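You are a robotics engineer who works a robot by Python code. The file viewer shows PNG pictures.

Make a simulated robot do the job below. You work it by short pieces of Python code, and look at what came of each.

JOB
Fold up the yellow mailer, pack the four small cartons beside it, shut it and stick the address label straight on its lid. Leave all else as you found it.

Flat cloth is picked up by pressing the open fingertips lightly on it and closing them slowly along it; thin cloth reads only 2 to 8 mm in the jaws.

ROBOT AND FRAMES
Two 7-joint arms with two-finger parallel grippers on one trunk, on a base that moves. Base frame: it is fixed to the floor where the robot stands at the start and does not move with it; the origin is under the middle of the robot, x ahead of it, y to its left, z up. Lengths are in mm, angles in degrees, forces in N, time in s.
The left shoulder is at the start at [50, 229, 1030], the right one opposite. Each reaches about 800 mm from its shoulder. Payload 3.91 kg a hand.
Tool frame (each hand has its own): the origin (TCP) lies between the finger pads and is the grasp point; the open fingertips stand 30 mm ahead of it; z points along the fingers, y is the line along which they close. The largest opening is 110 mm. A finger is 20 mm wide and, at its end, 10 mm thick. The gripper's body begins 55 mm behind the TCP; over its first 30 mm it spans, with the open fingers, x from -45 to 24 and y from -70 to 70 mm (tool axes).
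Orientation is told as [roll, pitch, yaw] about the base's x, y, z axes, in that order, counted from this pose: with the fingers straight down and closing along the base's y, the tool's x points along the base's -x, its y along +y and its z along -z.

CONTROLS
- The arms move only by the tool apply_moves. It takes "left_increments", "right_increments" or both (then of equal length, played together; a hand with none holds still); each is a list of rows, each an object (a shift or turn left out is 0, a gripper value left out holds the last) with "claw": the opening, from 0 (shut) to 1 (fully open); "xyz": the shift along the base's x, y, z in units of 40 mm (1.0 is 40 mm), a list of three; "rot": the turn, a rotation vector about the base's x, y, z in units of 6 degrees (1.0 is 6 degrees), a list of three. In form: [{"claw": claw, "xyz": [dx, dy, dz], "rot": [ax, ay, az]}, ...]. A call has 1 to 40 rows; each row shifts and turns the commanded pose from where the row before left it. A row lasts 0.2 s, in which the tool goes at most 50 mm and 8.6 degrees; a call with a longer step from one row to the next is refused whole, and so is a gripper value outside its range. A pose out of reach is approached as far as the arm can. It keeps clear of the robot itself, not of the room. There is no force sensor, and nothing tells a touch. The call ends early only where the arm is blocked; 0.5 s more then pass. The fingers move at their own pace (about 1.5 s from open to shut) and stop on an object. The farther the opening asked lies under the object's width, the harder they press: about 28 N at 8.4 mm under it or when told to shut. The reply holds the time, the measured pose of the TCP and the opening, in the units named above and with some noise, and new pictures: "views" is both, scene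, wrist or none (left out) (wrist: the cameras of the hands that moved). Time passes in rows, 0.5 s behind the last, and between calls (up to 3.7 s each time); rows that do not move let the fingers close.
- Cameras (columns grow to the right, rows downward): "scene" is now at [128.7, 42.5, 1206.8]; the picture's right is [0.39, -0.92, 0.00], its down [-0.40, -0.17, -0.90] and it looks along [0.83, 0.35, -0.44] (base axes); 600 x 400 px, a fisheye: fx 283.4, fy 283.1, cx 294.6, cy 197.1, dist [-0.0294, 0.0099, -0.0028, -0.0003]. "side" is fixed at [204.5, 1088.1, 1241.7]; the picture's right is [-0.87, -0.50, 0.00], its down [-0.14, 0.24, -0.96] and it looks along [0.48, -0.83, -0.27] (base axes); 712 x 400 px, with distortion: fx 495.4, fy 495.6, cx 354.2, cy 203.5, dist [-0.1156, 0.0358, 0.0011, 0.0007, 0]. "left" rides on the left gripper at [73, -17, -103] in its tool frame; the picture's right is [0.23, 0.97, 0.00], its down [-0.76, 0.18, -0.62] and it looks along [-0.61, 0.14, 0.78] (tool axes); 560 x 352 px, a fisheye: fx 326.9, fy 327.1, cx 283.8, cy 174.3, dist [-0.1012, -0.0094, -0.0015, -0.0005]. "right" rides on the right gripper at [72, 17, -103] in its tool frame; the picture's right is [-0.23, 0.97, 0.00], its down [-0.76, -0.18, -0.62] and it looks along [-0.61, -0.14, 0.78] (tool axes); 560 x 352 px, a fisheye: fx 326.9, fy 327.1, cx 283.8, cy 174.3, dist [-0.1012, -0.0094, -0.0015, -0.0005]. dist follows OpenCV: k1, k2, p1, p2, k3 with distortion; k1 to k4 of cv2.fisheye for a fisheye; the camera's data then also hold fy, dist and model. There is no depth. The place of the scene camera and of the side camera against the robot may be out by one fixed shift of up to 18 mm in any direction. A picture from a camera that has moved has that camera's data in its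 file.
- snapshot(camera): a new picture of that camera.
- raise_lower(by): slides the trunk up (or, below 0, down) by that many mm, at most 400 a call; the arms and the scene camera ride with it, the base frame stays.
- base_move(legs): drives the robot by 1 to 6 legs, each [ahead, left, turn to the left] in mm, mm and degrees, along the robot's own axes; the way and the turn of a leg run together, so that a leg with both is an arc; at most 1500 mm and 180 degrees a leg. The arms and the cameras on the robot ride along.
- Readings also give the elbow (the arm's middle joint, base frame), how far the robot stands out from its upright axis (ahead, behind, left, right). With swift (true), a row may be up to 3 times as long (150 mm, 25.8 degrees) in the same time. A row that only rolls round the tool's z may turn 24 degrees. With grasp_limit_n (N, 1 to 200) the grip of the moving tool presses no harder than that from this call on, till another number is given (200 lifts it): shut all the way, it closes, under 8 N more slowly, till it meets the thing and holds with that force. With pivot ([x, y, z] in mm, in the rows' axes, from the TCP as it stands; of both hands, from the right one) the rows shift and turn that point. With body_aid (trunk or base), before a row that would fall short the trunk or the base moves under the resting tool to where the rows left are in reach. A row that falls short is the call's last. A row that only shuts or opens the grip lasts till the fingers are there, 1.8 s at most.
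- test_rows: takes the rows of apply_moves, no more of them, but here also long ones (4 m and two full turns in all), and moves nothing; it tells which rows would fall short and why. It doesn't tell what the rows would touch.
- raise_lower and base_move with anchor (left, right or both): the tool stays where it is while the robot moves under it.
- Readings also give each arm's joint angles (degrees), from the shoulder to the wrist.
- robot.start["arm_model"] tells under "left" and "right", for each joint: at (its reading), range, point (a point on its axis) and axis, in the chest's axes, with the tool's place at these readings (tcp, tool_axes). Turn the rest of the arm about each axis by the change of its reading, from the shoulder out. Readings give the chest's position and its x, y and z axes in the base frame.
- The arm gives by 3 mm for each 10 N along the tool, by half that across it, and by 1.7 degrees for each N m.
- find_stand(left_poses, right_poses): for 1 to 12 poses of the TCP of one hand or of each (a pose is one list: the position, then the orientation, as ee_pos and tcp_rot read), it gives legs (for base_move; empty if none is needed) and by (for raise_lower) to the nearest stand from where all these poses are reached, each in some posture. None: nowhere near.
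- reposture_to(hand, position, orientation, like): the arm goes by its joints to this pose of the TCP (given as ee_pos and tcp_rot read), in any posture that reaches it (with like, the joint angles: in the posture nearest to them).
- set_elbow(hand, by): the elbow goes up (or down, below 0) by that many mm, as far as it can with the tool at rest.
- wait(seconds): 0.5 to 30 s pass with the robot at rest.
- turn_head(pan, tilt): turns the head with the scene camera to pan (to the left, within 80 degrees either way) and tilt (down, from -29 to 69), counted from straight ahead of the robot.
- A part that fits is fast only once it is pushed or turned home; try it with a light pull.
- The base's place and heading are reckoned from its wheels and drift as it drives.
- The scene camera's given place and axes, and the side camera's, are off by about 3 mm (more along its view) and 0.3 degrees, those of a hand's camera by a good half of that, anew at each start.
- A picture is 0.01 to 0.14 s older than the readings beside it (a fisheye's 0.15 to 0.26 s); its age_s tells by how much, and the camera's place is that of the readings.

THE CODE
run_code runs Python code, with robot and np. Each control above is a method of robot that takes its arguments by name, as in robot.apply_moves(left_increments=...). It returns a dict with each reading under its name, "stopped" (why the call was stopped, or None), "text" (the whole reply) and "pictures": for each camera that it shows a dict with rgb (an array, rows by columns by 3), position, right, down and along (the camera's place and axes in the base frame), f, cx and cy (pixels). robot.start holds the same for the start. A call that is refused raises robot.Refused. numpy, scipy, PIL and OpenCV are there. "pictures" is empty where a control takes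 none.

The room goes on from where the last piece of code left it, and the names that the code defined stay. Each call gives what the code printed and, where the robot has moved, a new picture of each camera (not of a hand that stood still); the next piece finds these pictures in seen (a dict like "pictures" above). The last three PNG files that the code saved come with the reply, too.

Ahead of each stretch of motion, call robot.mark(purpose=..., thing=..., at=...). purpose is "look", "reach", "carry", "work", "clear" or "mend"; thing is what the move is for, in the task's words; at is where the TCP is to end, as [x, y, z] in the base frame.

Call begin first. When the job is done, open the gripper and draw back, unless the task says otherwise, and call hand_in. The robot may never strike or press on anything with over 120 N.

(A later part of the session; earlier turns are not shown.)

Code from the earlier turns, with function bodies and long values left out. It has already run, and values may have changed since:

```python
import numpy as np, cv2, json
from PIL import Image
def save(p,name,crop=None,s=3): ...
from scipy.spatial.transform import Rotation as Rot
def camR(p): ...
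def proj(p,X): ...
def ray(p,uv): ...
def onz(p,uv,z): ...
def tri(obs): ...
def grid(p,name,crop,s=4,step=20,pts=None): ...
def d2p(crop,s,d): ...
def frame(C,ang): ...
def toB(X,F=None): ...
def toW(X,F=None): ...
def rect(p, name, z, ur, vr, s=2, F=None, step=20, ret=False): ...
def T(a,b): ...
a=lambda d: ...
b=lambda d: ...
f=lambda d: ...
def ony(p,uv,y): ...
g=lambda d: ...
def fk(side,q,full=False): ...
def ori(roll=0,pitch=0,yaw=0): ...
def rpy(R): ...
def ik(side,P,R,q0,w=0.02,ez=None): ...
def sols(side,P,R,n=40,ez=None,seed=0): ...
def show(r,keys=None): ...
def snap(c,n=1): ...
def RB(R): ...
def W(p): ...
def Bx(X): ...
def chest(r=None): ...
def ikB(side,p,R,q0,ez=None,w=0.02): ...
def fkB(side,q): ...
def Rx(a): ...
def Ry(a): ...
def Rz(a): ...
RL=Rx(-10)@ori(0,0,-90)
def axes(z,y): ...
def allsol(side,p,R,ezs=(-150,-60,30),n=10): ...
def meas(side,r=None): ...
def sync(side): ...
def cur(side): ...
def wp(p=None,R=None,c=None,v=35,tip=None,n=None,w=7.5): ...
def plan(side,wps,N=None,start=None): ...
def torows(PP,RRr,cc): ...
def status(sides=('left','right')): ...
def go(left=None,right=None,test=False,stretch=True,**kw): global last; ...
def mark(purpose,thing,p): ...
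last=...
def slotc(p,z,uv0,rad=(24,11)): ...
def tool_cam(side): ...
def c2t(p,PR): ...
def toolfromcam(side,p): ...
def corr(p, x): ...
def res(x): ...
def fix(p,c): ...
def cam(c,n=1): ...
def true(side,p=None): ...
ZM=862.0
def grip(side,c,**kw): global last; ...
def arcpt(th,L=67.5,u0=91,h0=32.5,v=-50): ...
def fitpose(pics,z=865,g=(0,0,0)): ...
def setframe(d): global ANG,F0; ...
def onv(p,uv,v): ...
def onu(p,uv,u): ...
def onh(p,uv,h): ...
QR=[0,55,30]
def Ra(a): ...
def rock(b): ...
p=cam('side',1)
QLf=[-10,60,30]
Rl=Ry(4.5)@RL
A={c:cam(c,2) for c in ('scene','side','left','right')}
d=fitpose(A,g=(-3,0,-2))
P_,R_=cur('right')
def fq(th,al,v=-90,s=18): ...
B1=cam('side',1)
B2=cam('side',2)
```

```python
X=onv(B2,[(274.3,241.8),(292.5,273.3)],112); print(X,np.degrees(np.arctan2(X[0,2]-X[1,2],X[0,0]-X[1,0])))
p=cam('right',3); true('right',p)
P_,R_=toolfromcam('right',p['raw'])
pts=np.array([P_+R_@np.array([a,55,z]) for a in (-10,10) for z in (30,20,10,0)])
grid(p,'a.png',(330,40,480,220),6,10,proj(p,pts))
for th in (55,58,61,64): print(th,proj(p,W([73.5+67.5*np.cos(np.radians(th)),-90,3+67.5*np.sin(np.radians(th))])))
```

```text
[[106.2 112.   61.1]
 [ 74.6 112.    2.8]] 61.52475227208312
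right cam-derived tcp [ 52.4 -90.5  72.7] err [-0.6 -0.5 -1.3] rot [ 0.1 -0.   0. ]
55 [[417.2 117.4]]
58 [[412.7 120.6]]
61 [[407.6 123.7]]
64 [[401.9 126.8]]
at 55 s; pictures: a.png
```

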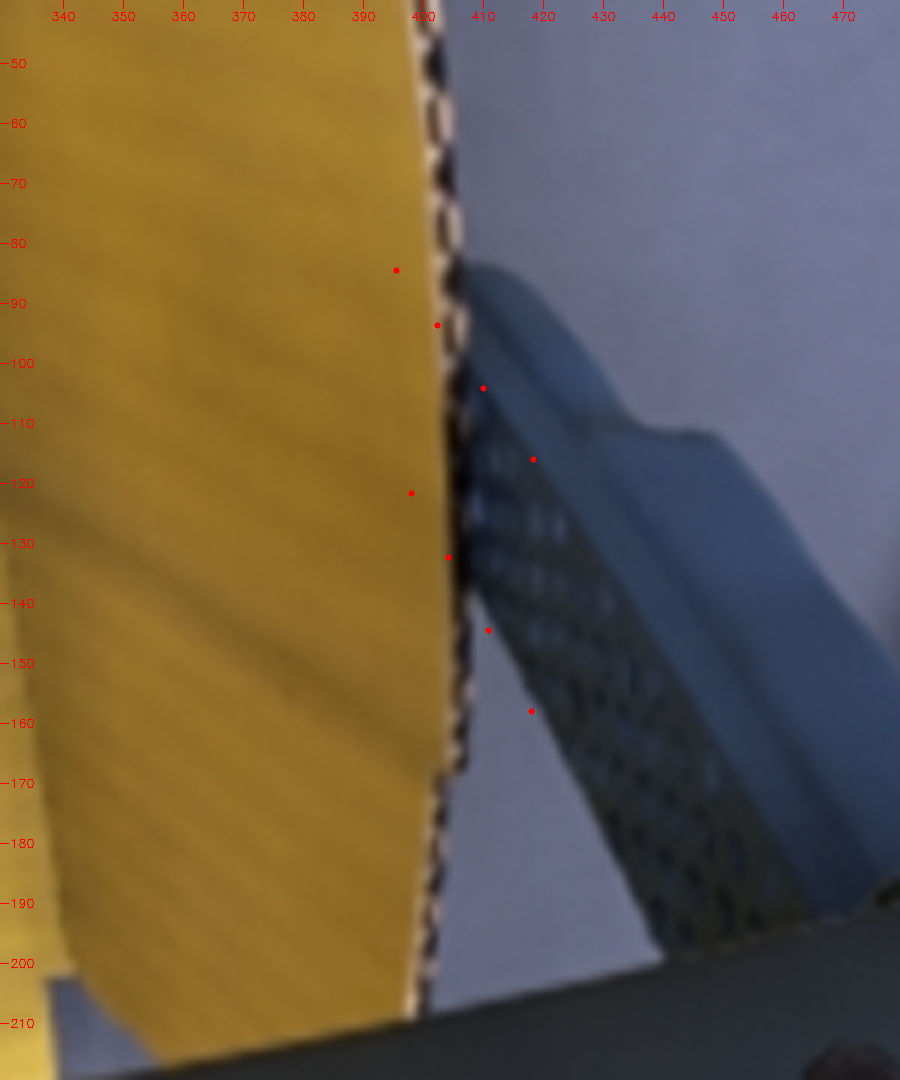

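```python
def wallang():
    p=cam('side',2); grid(p,'b.png',(230,160,460,340),5,10); return p
mark('work','yellow mailer far wall',[80,-90,60])
go(right=[wp(fq(45,8),Ra(8),tip=QR,n=1.5),wp(fq(30,15),Ra(15),tip=QR,n=1.5)])
B2=wallang()
p=cam('right',2);grid(p,'a.png',(300,20,480,220),5,10)
```

```text
t 56.5 3 rows
right tcp [ 82.1 -88.9  59.3] err [-0.8  1.1 -1.5] rot err [ 0.1  0.3 -0. ] w 110.0 q [  87.   12. -102.   52.  -74.   90.  -48.] elb [ -94. -274.  298.]
at 56 s; pictures: scene, right, side, b.png, a.png
```

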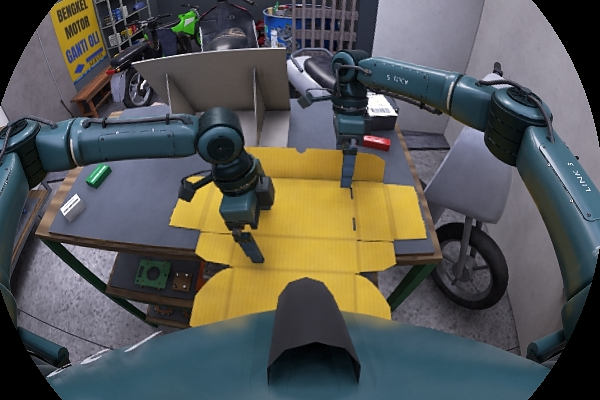

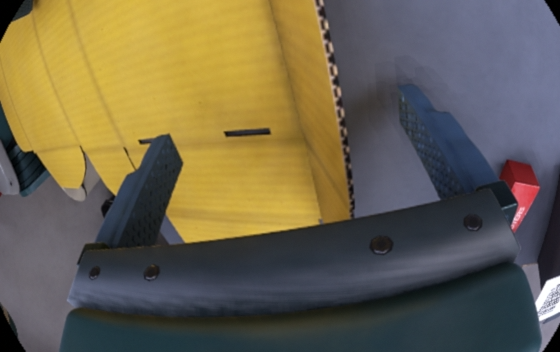

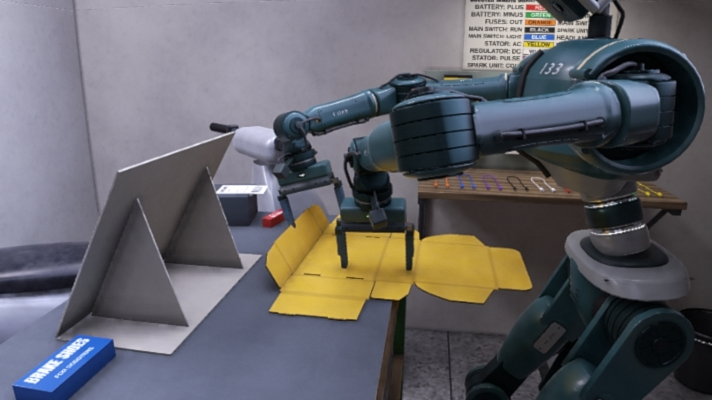

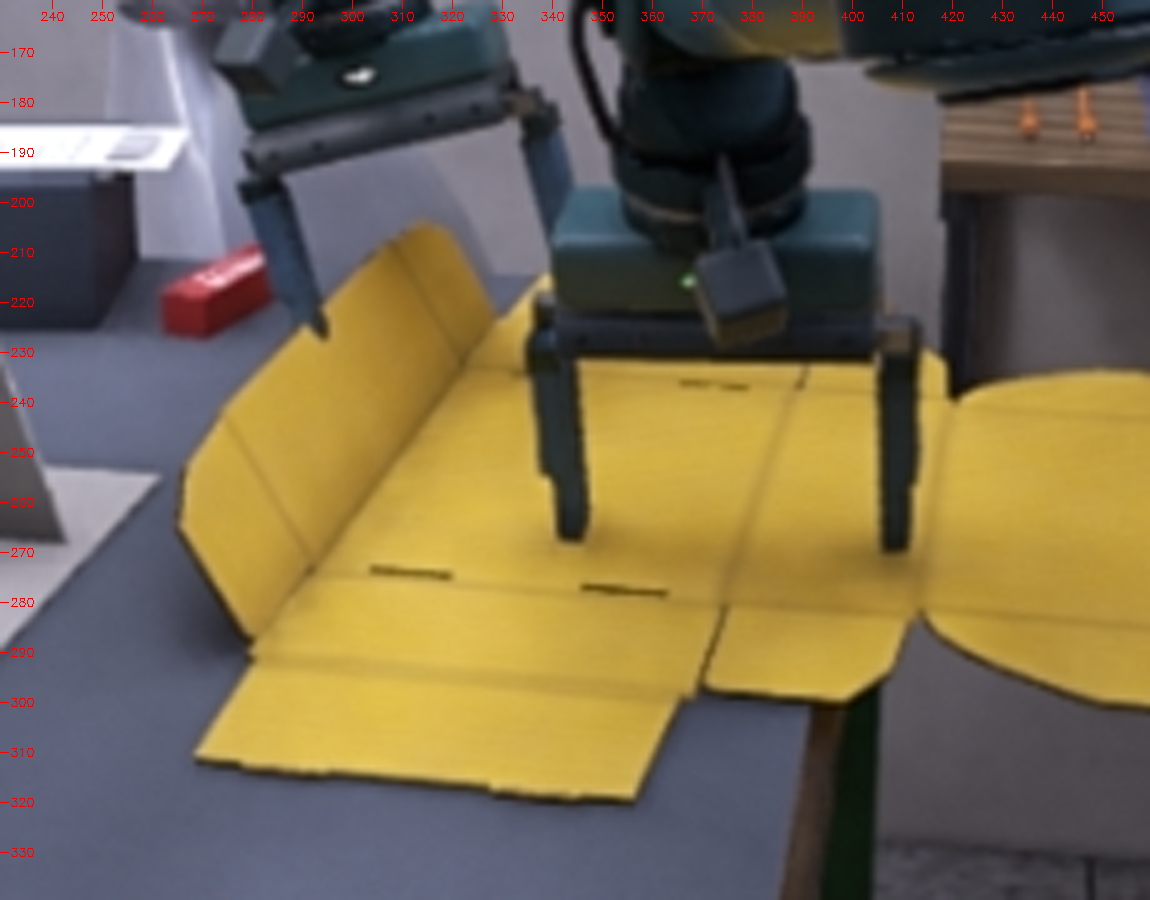

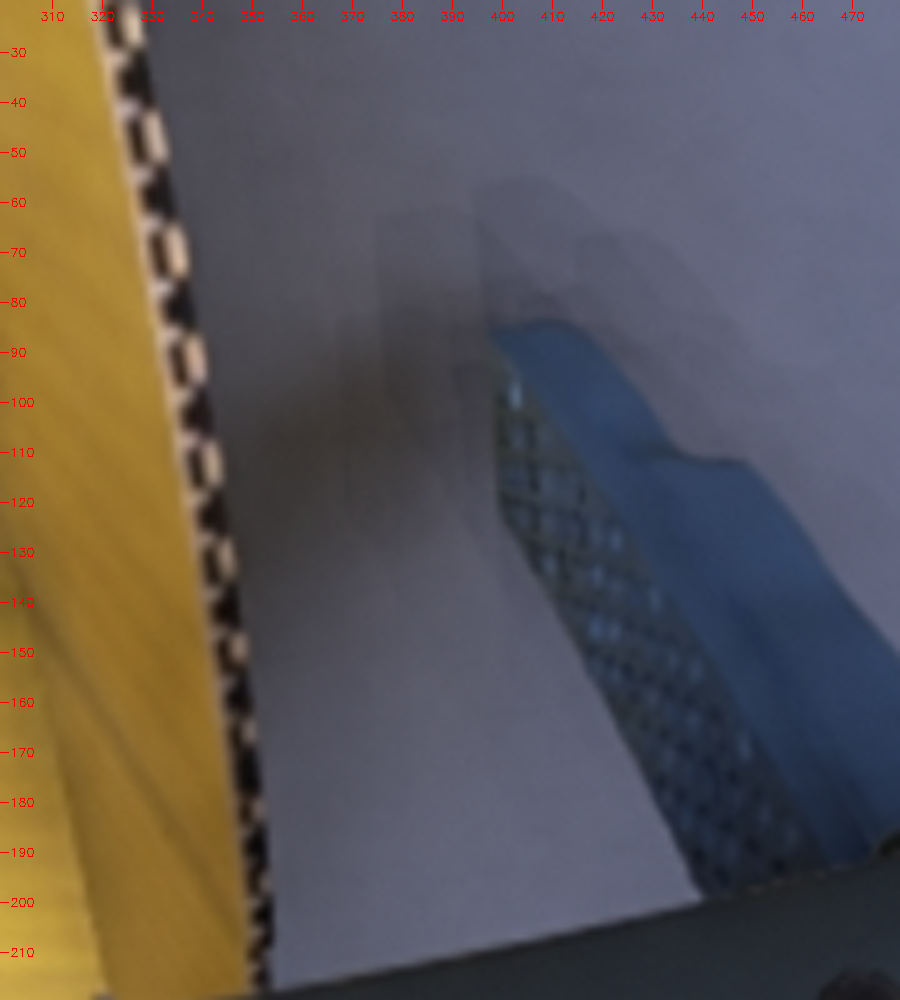

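```python
mark('work','yellow mailer far wall',[-28,-90,50])
go(right=[wp(fq(th,al),Ra(al),tip=QR,n=n) for th,al,n in ((58,10,1.5),(85,4,1),(110,0,1),(135,0,1),(152,0,1),(162,0,1.5))])
B1=cam('side',1); grid(B1,'a.png',(230,160,460,340),5,10)
go(right=[wp(fq(135,0),Ra(0),tip=QR,n=1),wp(fq(105,0),Ra(0),tip=QR,n=1),wp([103,-100,42],Ra(0),tip=QR,n=2)])
B2=wallang()
```

```text
t 58.2 7 rows
right tcp [-22.4 -90.6  56.7] err [ 5.5 -0.6  6.5] rot err [ 0.3 -2.9 -0.2] w 110.0 q [  94.   29. -108.  103.  -93.   73.  -13.] elb [-119. -365.  332.]
t 60.4 4 rows
right tcp [ 49.  -99.   69.4] err [ 1.   1.  -2.6] rot err [ 0.   0.3 -0. ] w 110.0 q [  93.   25. -105.   83.  -85.   77.  -29.] elb [-111. -344.  327.]
at 60 s; pictures: scene, right, side, a.png, b.png
```

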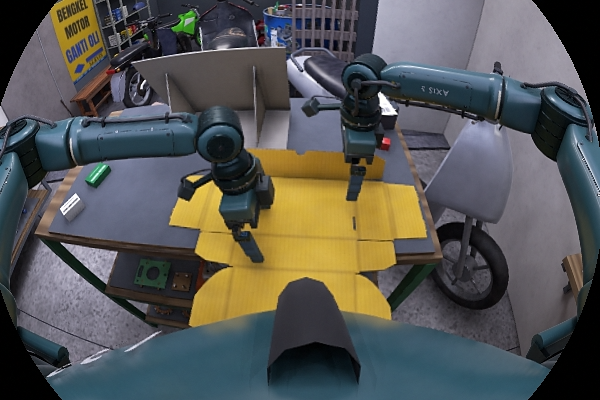

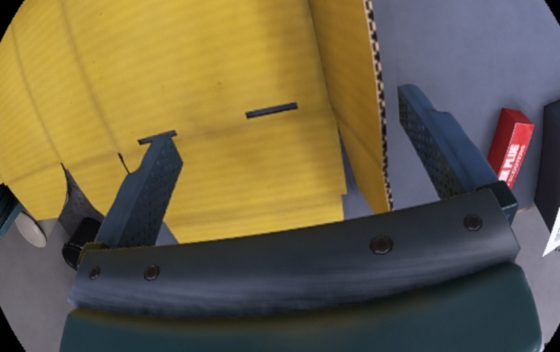

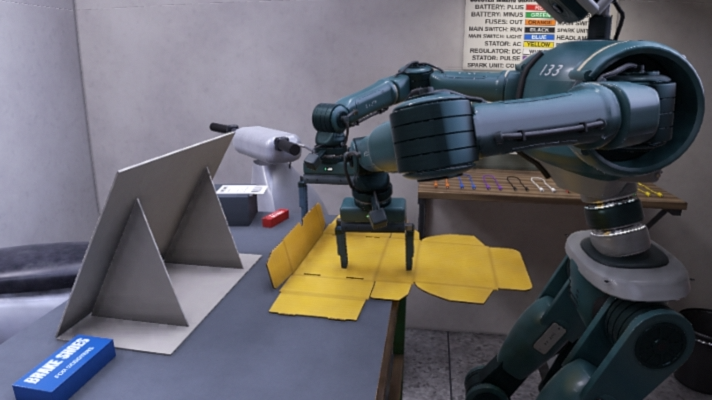

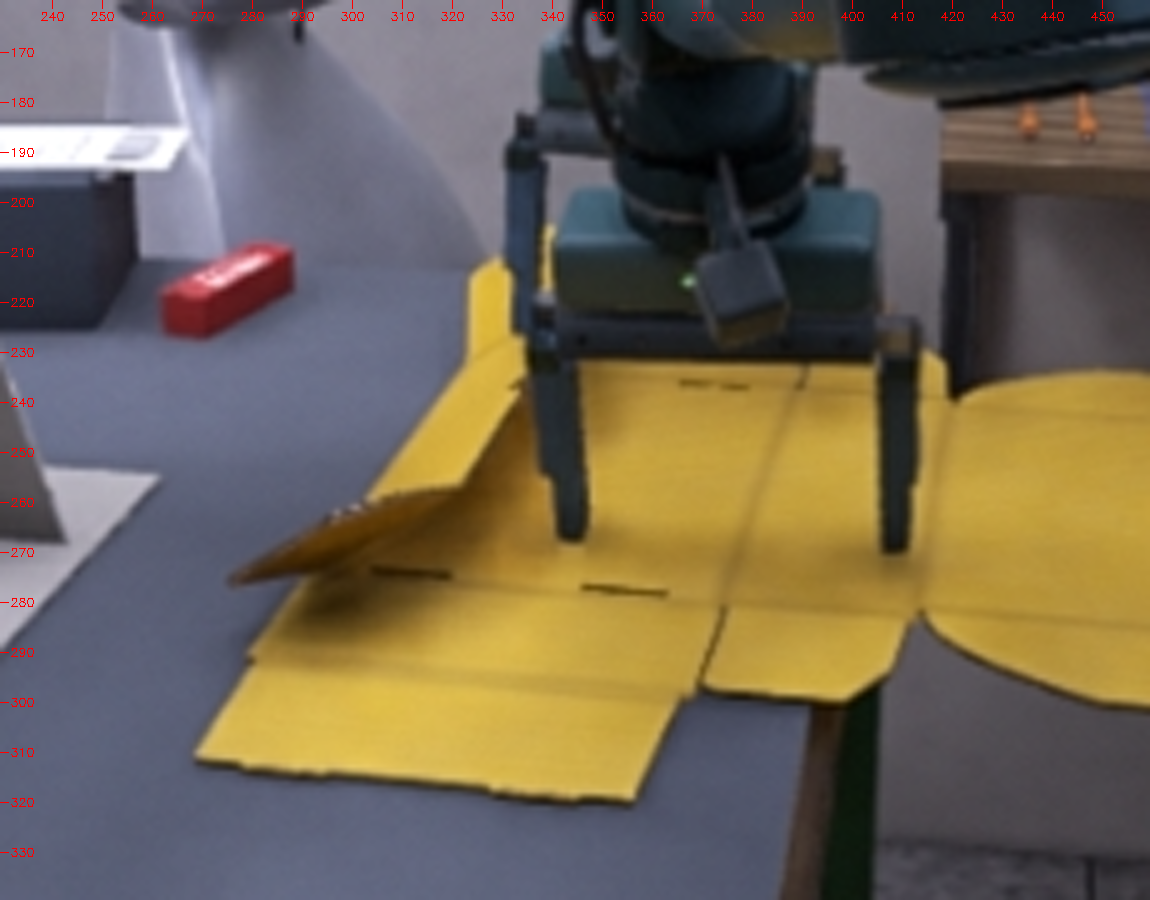

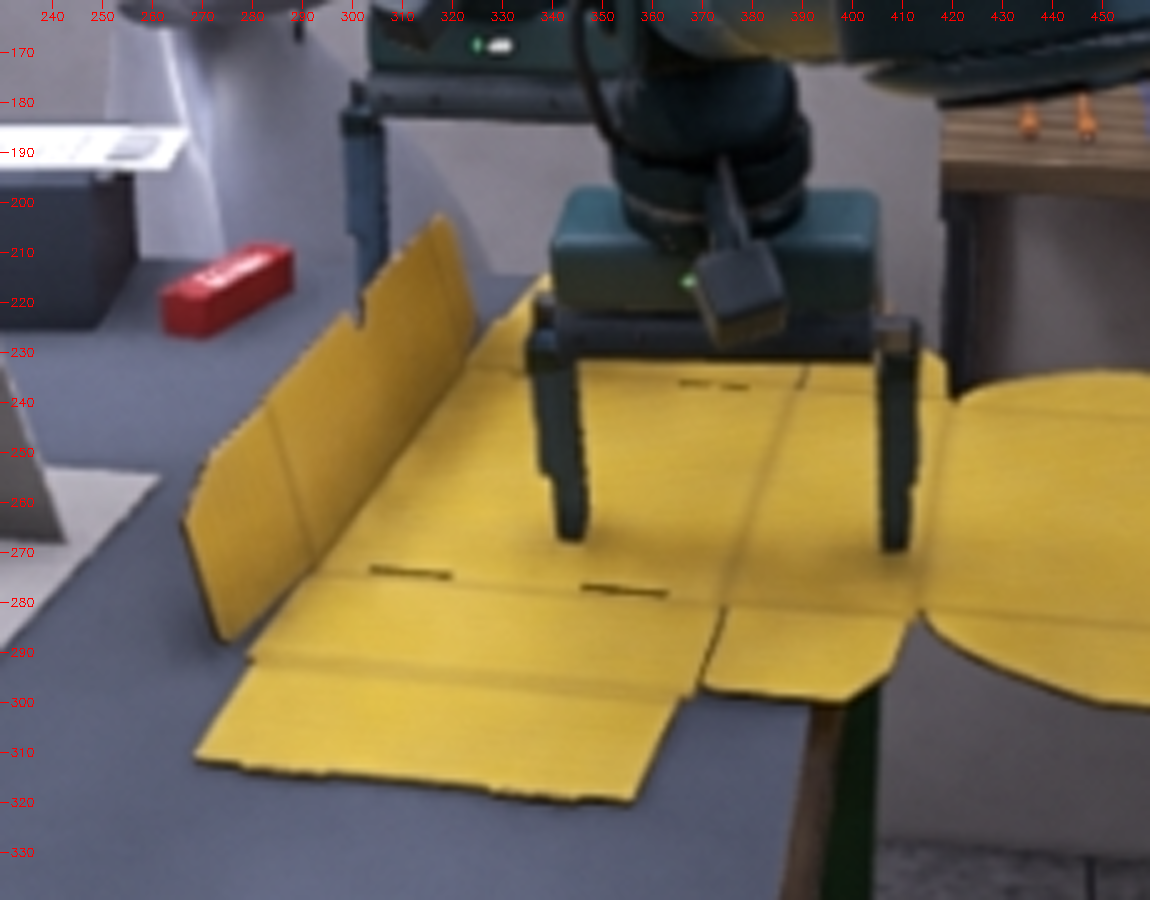

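```python
def angv(p,a,b,v):
    X=onv(p,[a,b],v); return X,np.degrees(np.arctan2(X[0,2]-X[1,2],X[0,0]-X[1,0]))
print(angv(B2,(282.6,239.8),(292.5,273.3),112))
print(angv(B1,(321.6,256.8),(292.5,273.3),112))
# blank model for overlays
def rotab(p0,ax,deg):
    R=Rot.from_rotvec(np.radians(deg)*np.array(ax,float)).as_matrix(); p0=np.array(p0,float)
    return lambda X:(np.array(X,float)-p0)@R.T+p0
HZ=2.3
def model(front=0,back=0,eFL=0,eFR=0,eBL=0,eBR=0,lid=0,wL=0,wR=0,tuck=0,sL=(0,0,0),sR=(0,0,0)):
    z=HZ; P={}; f=lambda L:np.array([[a,b,z] for a,b in L],float)
    P['base']=f([(-73.7,-114),(73.7,-114),(73.7,114),(-73.7,114)])
    tf=rotab([73.7,0,z],[0,-1,0],front); tb=rotab([-73.7,0,z],[0,1,0],back)
    P['front']=tf(f([(73.7,-112),(141.5,-112),(141.5,112),(73.7,112)])); P['back']=tb(f([(-73.7,-112),(-141.5,-112),(-141.5,112),(-73.7,112)]))
    ear=[(76,112),(139.5,112),(136,158),(123,182),(80,182),(76,178)]
    for n,su,sv,a in (('eFL',1,1,eFL),('eFR',1,-1,eFR),('eBL',-1,1,eBL),('eBR',-1,-1,eBR)):
        P[n]=(tf if su>0 else tb)(rotab([0,112*sv,z],[sv,0,0],a)(f([(x*su,y*sv) for x,y in ear])))
    tl=lambda X:tb(rotab([-141.5,0,z],[0,1,0],lid)(X))
    P['lid']=tl(f([(-141.5,-105),(-287,-105),(-287,105),(-141.5,105)]))
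    wing=[(-145,104),(-148,116),(-157,130),(-178,148),(-206,164),(-260,164),(-281,104)]
    for n,sv,a in (('wL',1,wL),('wR',-1,wR)): P[n]=tl(rotab([0,104*sv,z],[sv,0,0],a)(f([(x,y*sv) for x,y in wing])))
    P['tuck']=tl(rotab([-287,0,z],[0,1,0],tuck)(f([(-287,-100),(-332,-99),(-344,-93),(-349,-80),(-349,80),(-344,93),(-332,99),(-287,100)])))
    for n,sv,a in (('L',1,sL),('R',-1,sR)):
        t1=rotab([0,114*sv,z],[sv,0,0],a[0]); t2=rotab([0,183.5*sv,z],[sv,0,0],a[1]); t3=rotab([0,188.5*sv,z],[sv,0,0],a[2])
        P['o'+n]=t1(f([(-74,114*sv),(74,114*sv),(74,183.5*sv),(-74,183.5*sv)]))
        P['i'+n]=t1(t2(t3(f([(-71,188.5*sv),(71,188.5*sv),(68.5,256.5*sv),(-68.5,256.5*sv)]))))
    return P
def Wn(X): X=np.array(X,float).copy(); X[...,2]+=ZM; return toW(X)
def overlay(p,name,crop,s,M,only=None):
    im=cv2.resize(p['rgb'][crop[1]:crop[3],crop[0]:crop[2]],None,fx=s,fy=s,interpolation=cv2.INTER_CUBIC).copy()
    for n,X in M.items():
        if only and n not in only: continue
        X=np.concatenate([np.linspace(X[i],X[(i+1)%len(X)],8) for i in range(len(X))]); uv=proj(p,Wn(X))
        cv2.polylines(im,[np.int32(((uv-crop[:2]+.5)*s)*8)],True,(255,0,0),1,cv2.LINE_AA,3)
    for u in range((crop[0]//20+1)*20,crop[2],20):
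        x=int((u-crop[0]+.5)*s); cv2.line(im,(x,0),(x,8),(0,255,255),1); cv2.putText(im,str(u),(x-12,20),0,.4,(0,255,255),1)
    for v in range((crop[1]//20+1)*20,crop[3],20):
        y=int((v-crop[1]+.5)*s); cv2.line(im,(0,y),(8,y),(0,255,255),1); cv2.putText(im,str(v),(10,y+4),0,.4,(0,255,255),1)
    Image.fromarray(im).save(name)
overlay(B1,'a.png',(250,190,430,330),7,model(front=139,eFL=-55,eFR=-55))
overlay(B2,'b.png',(250,190,550,330),5,model(front=75,eFL=-12,eFR=-12))
```

```text
(array([[ 90.6, 112. ,  65.9],
       [ 74.6, 112. ,   2.8]]), np.float64(75.79209123807382))
(array([[ 20. , 112. ,  38.8],
       [ 74.6, 112. ,   2.8]]), np.float64(146.58487276569133))
at 60 s; pictures: a.png, b.png
```

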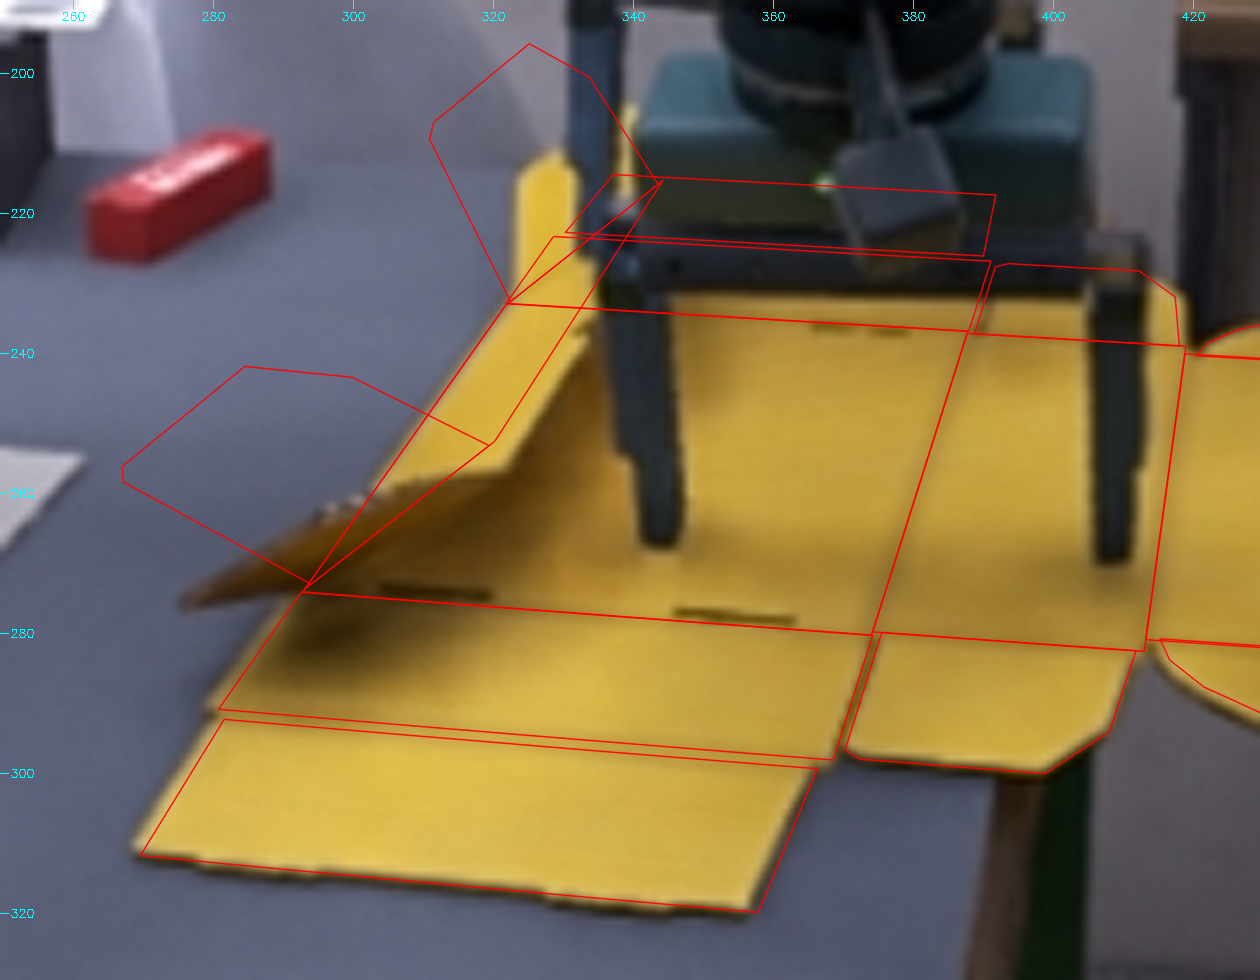

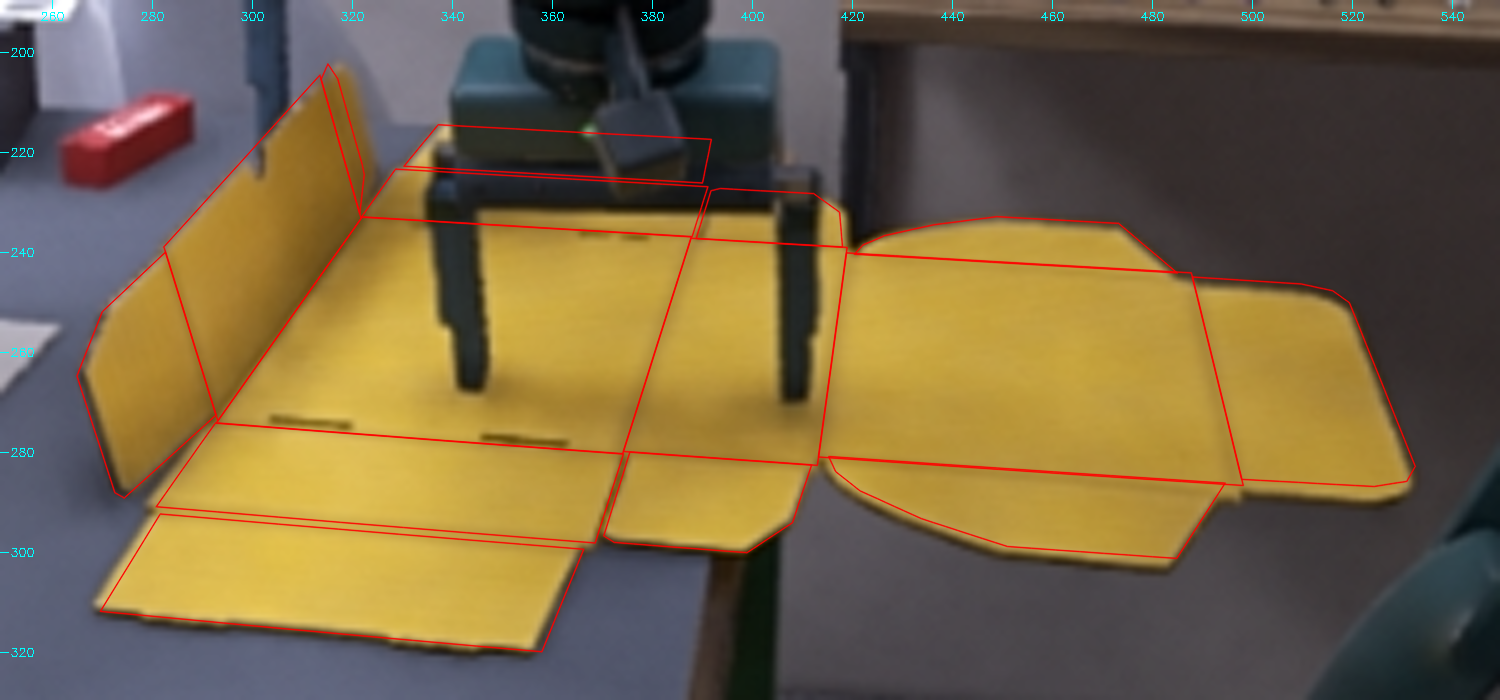

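```python
def nf(u,v,w,h=33,al=0,n=1):   # centre of the right hand's near fingertip
    return wp([u,v,h],Ra(al),c=w,tip=[0,-(w/2+5),30],n=n)
path=[wp([55,-112,108],Ra(0),c=85,n=2),wp([100,-145,112],Ra(0),c=45,n=2.5),nf(114,-158,20,72,n=1.5),nf(112,-158,20,35,n=2),
 nf(90,-160,24),nf(68,-157,36),nf(47,-145,50,n=1.3),nf(34,-123,64,n=1.3),nf(33,-100,66,al=2,n=1.3),nf(39,-82,58,al=4,n=1.3),
 wp([78,-73,33],Ra(5),c=26,tip=[0,13,30],n=3)]
go(right=path,test=True)
mark('work','yellow mailer far right ear',[68,-73,63])
go(right=path,grasp_limit_n=8)
p=cam('right',2); grid(p,'a.png',(120,0,460,240),4,20)
overlay(cam('scene',2),'b.png',(260,110,440,240),7,model(front=85,eFL=-12,eFR=155),['front','eFR'])
```

```text
19 rows; every row is in reach
t 64.9 19 rows
right tcp [ 65.9 -73.   63.4] err [-1.7 -0.  -0.6] rot err [0.3 0.  0.1] w 43.9 q [  90.   17. -103.   70.  -81.   81.  -36.] elb [-101. -303.  312.]
at 66 s; pictures: scene, right, side, a.png, b.png
```

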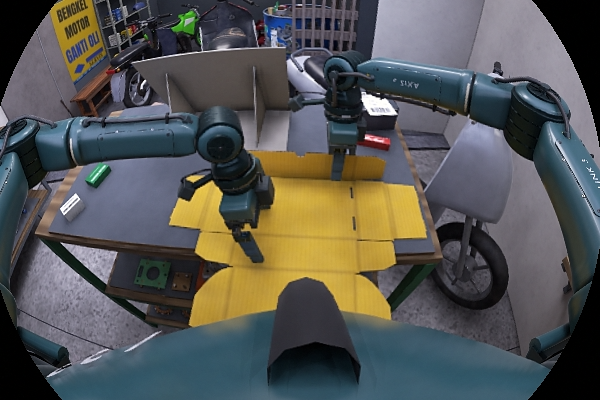

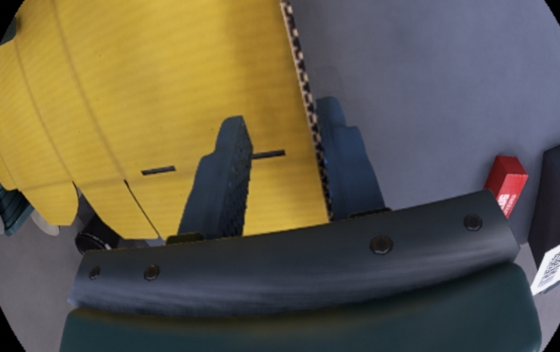

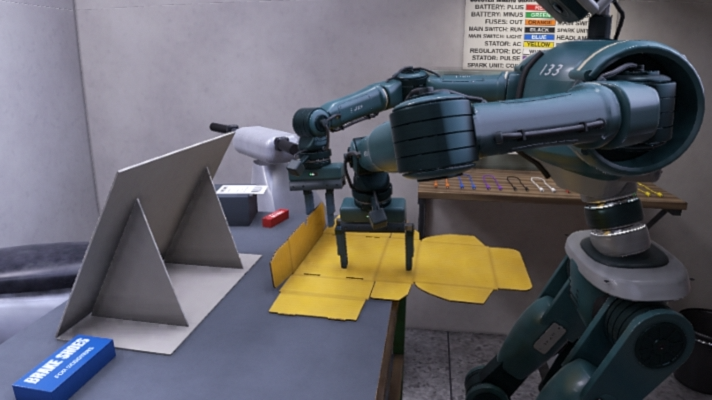

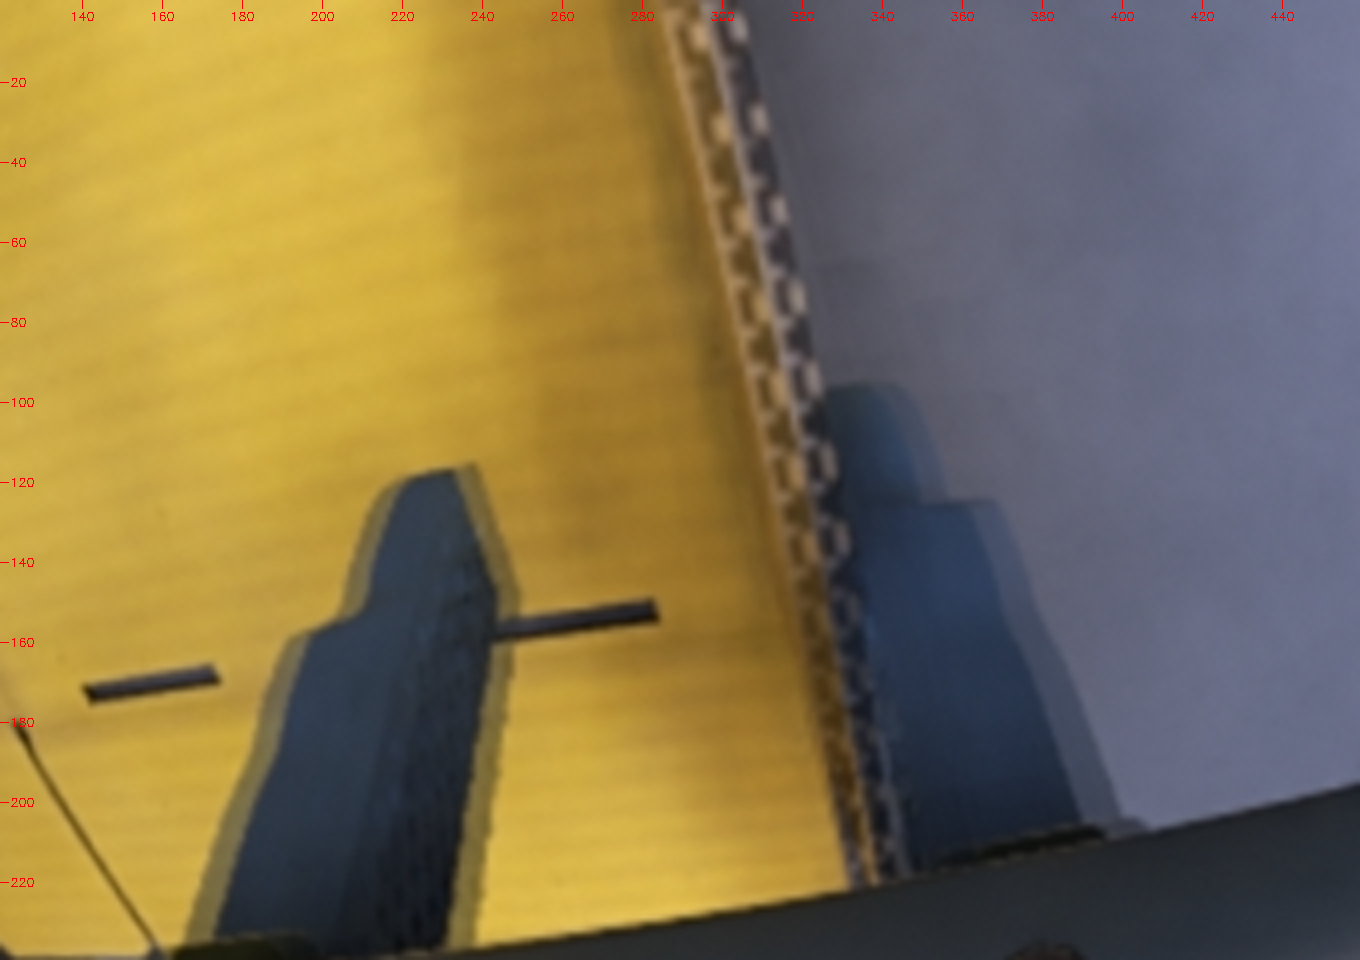

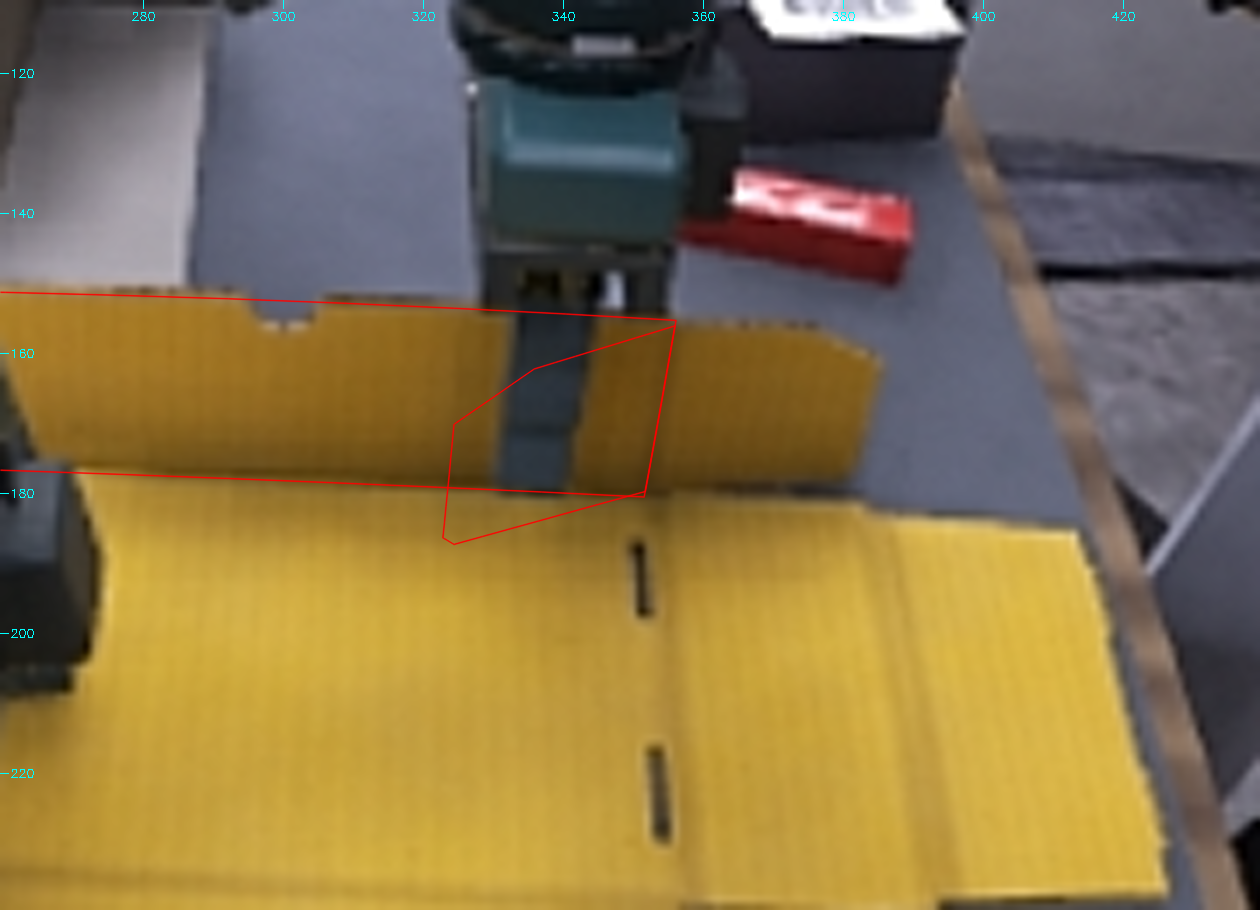

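```python
mark('mend','yellow mailer far right ear',[127,-158,65])
go(right=[wp([76,-82,108],Ra(3),c=30,n=2),wp([112,-140,114],Ra(0),c=20,n=2.5),nf(114,-158,20,70,n=1.5),nf(112,-158,20,35,n=2)],grasp_limit_n=200)
if last['right_width']<24:
    mark('work','yellow mailer far right ear',[63,-73,63])
    go(right=[nf(90,-160,24),nf(68,-157,36),nf(47,-145,50,n=1.3),nf(34,-123,64,n=1.3),nf(33,-100,66,al=2,n=1.3),nf(37,-82,58,al=4,n=1.3),
     wp([78,-73,33],Ra(5),c=36,tip=[0,18,30],n=3)])
p=cam('right',1); grid(p,'a.png',(120,0,460,240),4,20)
overlay(cam('scene',2),'b.png',(260,110,440,240),7,model(front=85,eFL=-12,eFR=145),['front','eFR'])
```

```text
t 68.0 8 rows
right tcp [ 125.5 -158.4   64.2] err [-1.5 -0.4 -0.8] rot err [0.2 0.  0.2] w 19.9 q [  90.   24. -103.   62.  -84.   79.  -49.] elb [-108. -338.  311.]
t 70.6 11 rows
right tcp [ 62.  -75.   64.4] err [-0.7 -2.  -0.1] rot err [-0.2 -0.5 -0.2] w 35.1 q [  90.   18. -103.   72.  -82.   80.  -34.] elb [-101. -306.  315.]
at 71 s; pictures: scene, right, left, side, a.png, b.png
```

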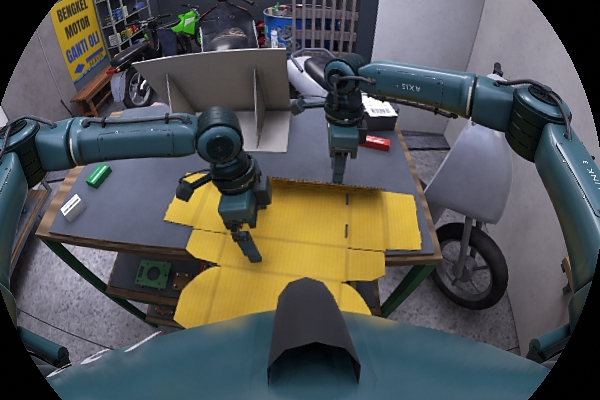

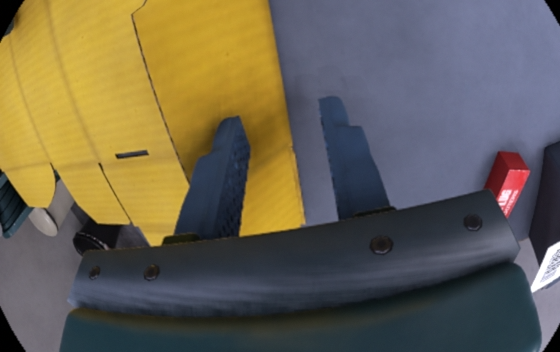

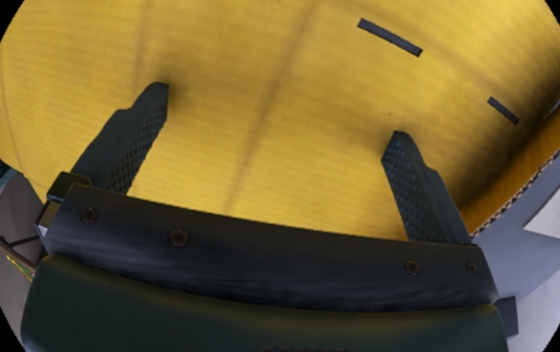

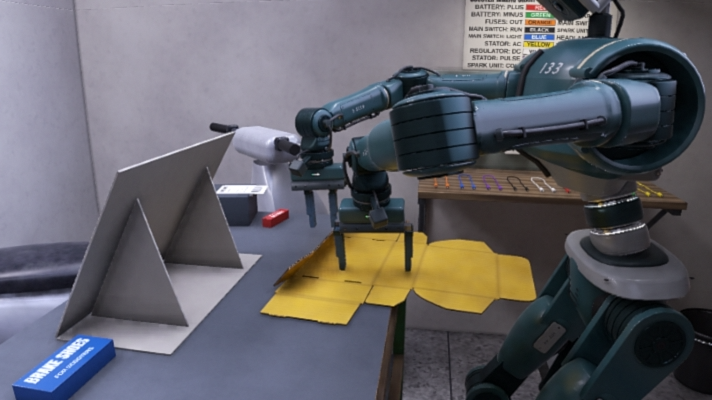

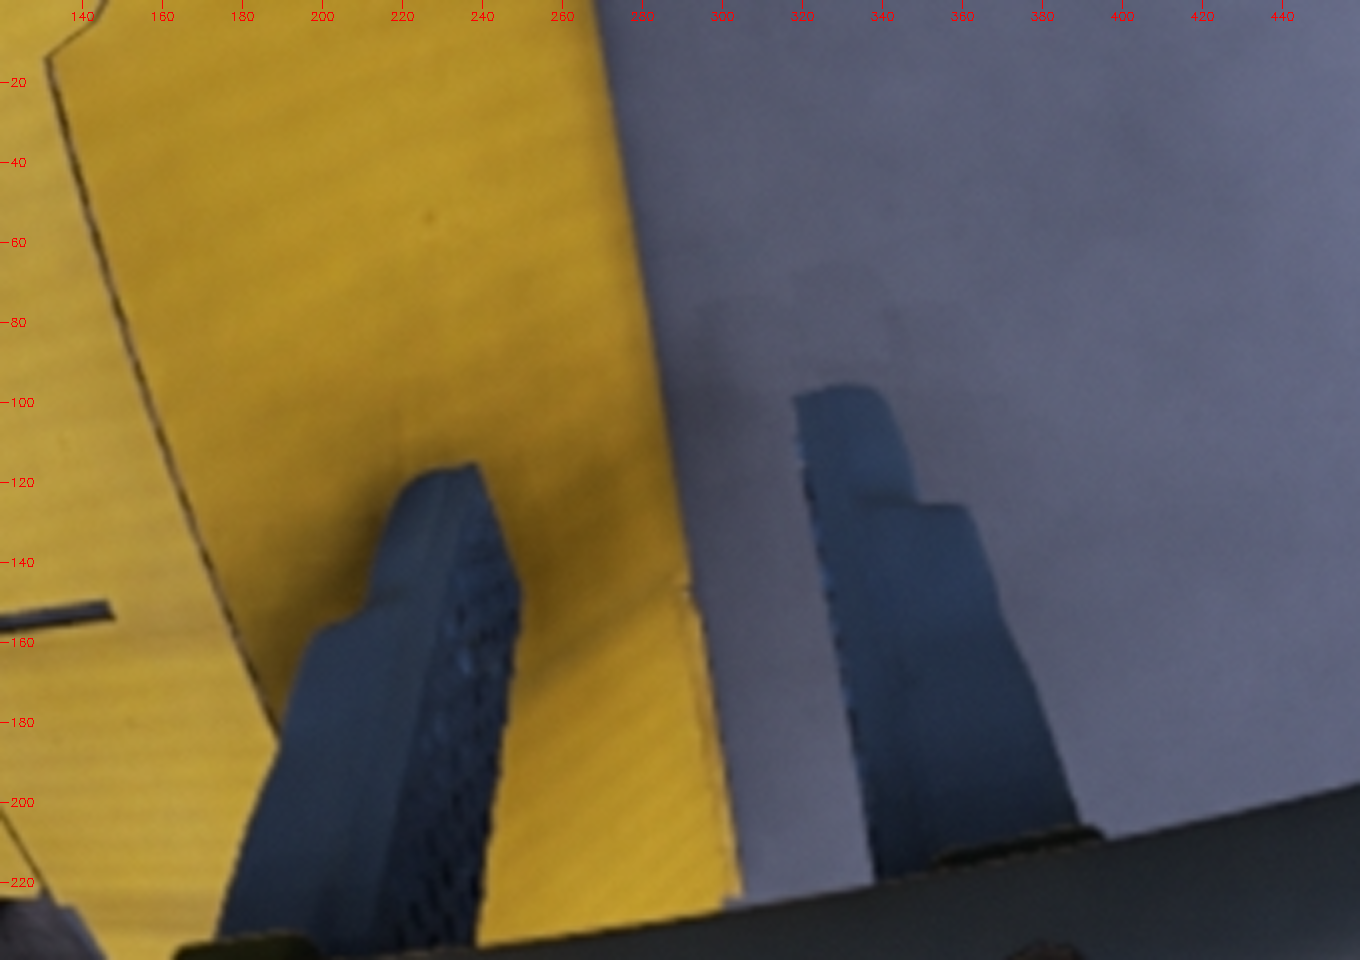

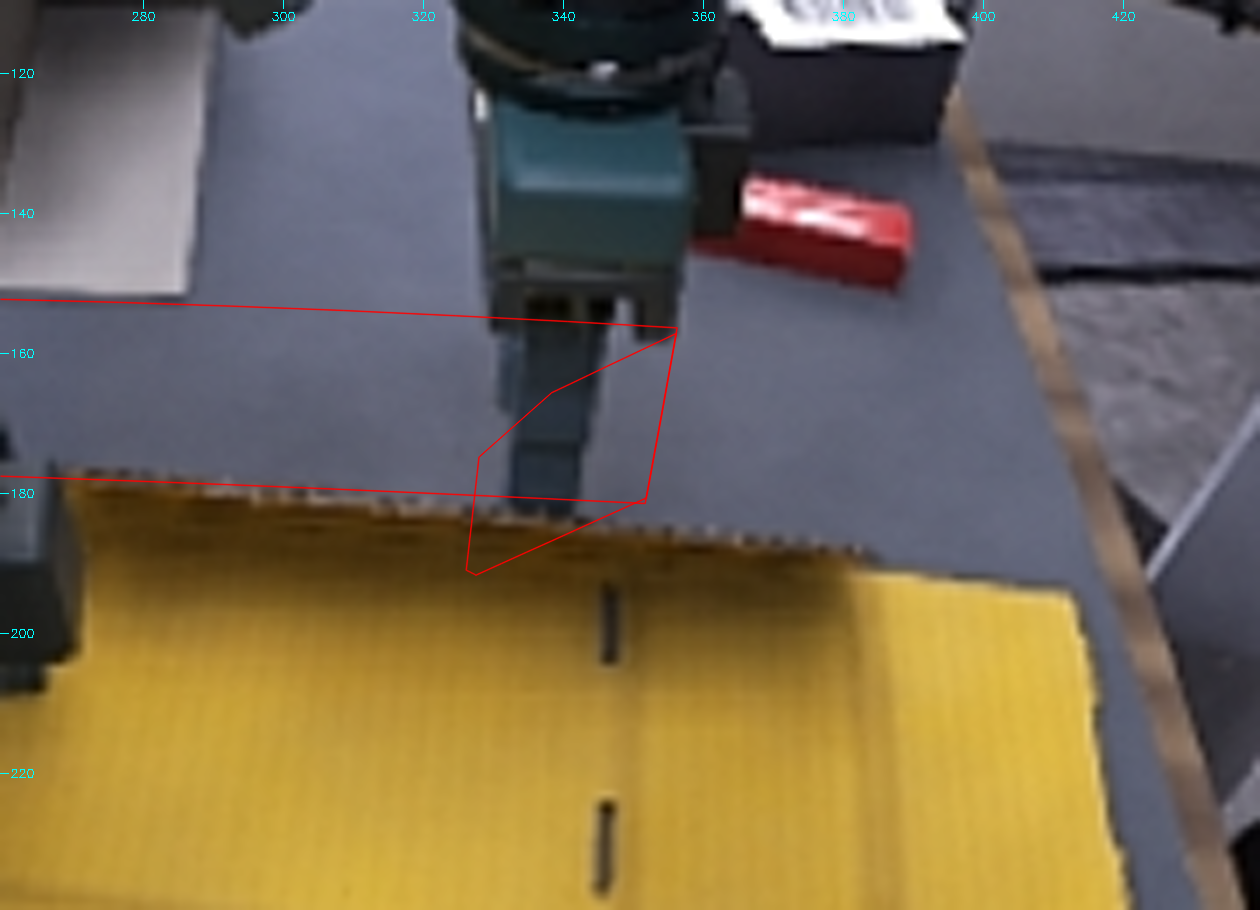

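```python
A={c:cam(c,2) for c in ('scene','side','left','right')}
rect(A['scene'],'a.png',865,(-200,200),(-300,300),2.4)
d=fitpose(A,g=(-8,-3,-6))
status()
```

```text
('right', 39.06, -108.96, 11.7, -114.9)
pose [ -5.5  -0.4 -11.2]
left tcp [-68.9  74.1  35.8] err [1.4 2.8 8.4] rot err [ 0.6 -1.8  1. ] w 108.8 q [  86.   33. -103.  107.   88.  -68.  -17.] elb [-168.  376.  298.]
right tcp [ 62.  -75.   64.4] err [-0.7 -2.  -0.1] rot err [-0.2 -0.5 -0.2] w 35.1 q [  90.   18. -103.   72.  -82.   80.  -34.] elb [-101. -306.  315.]
at 71 s; pictures: a.png
```

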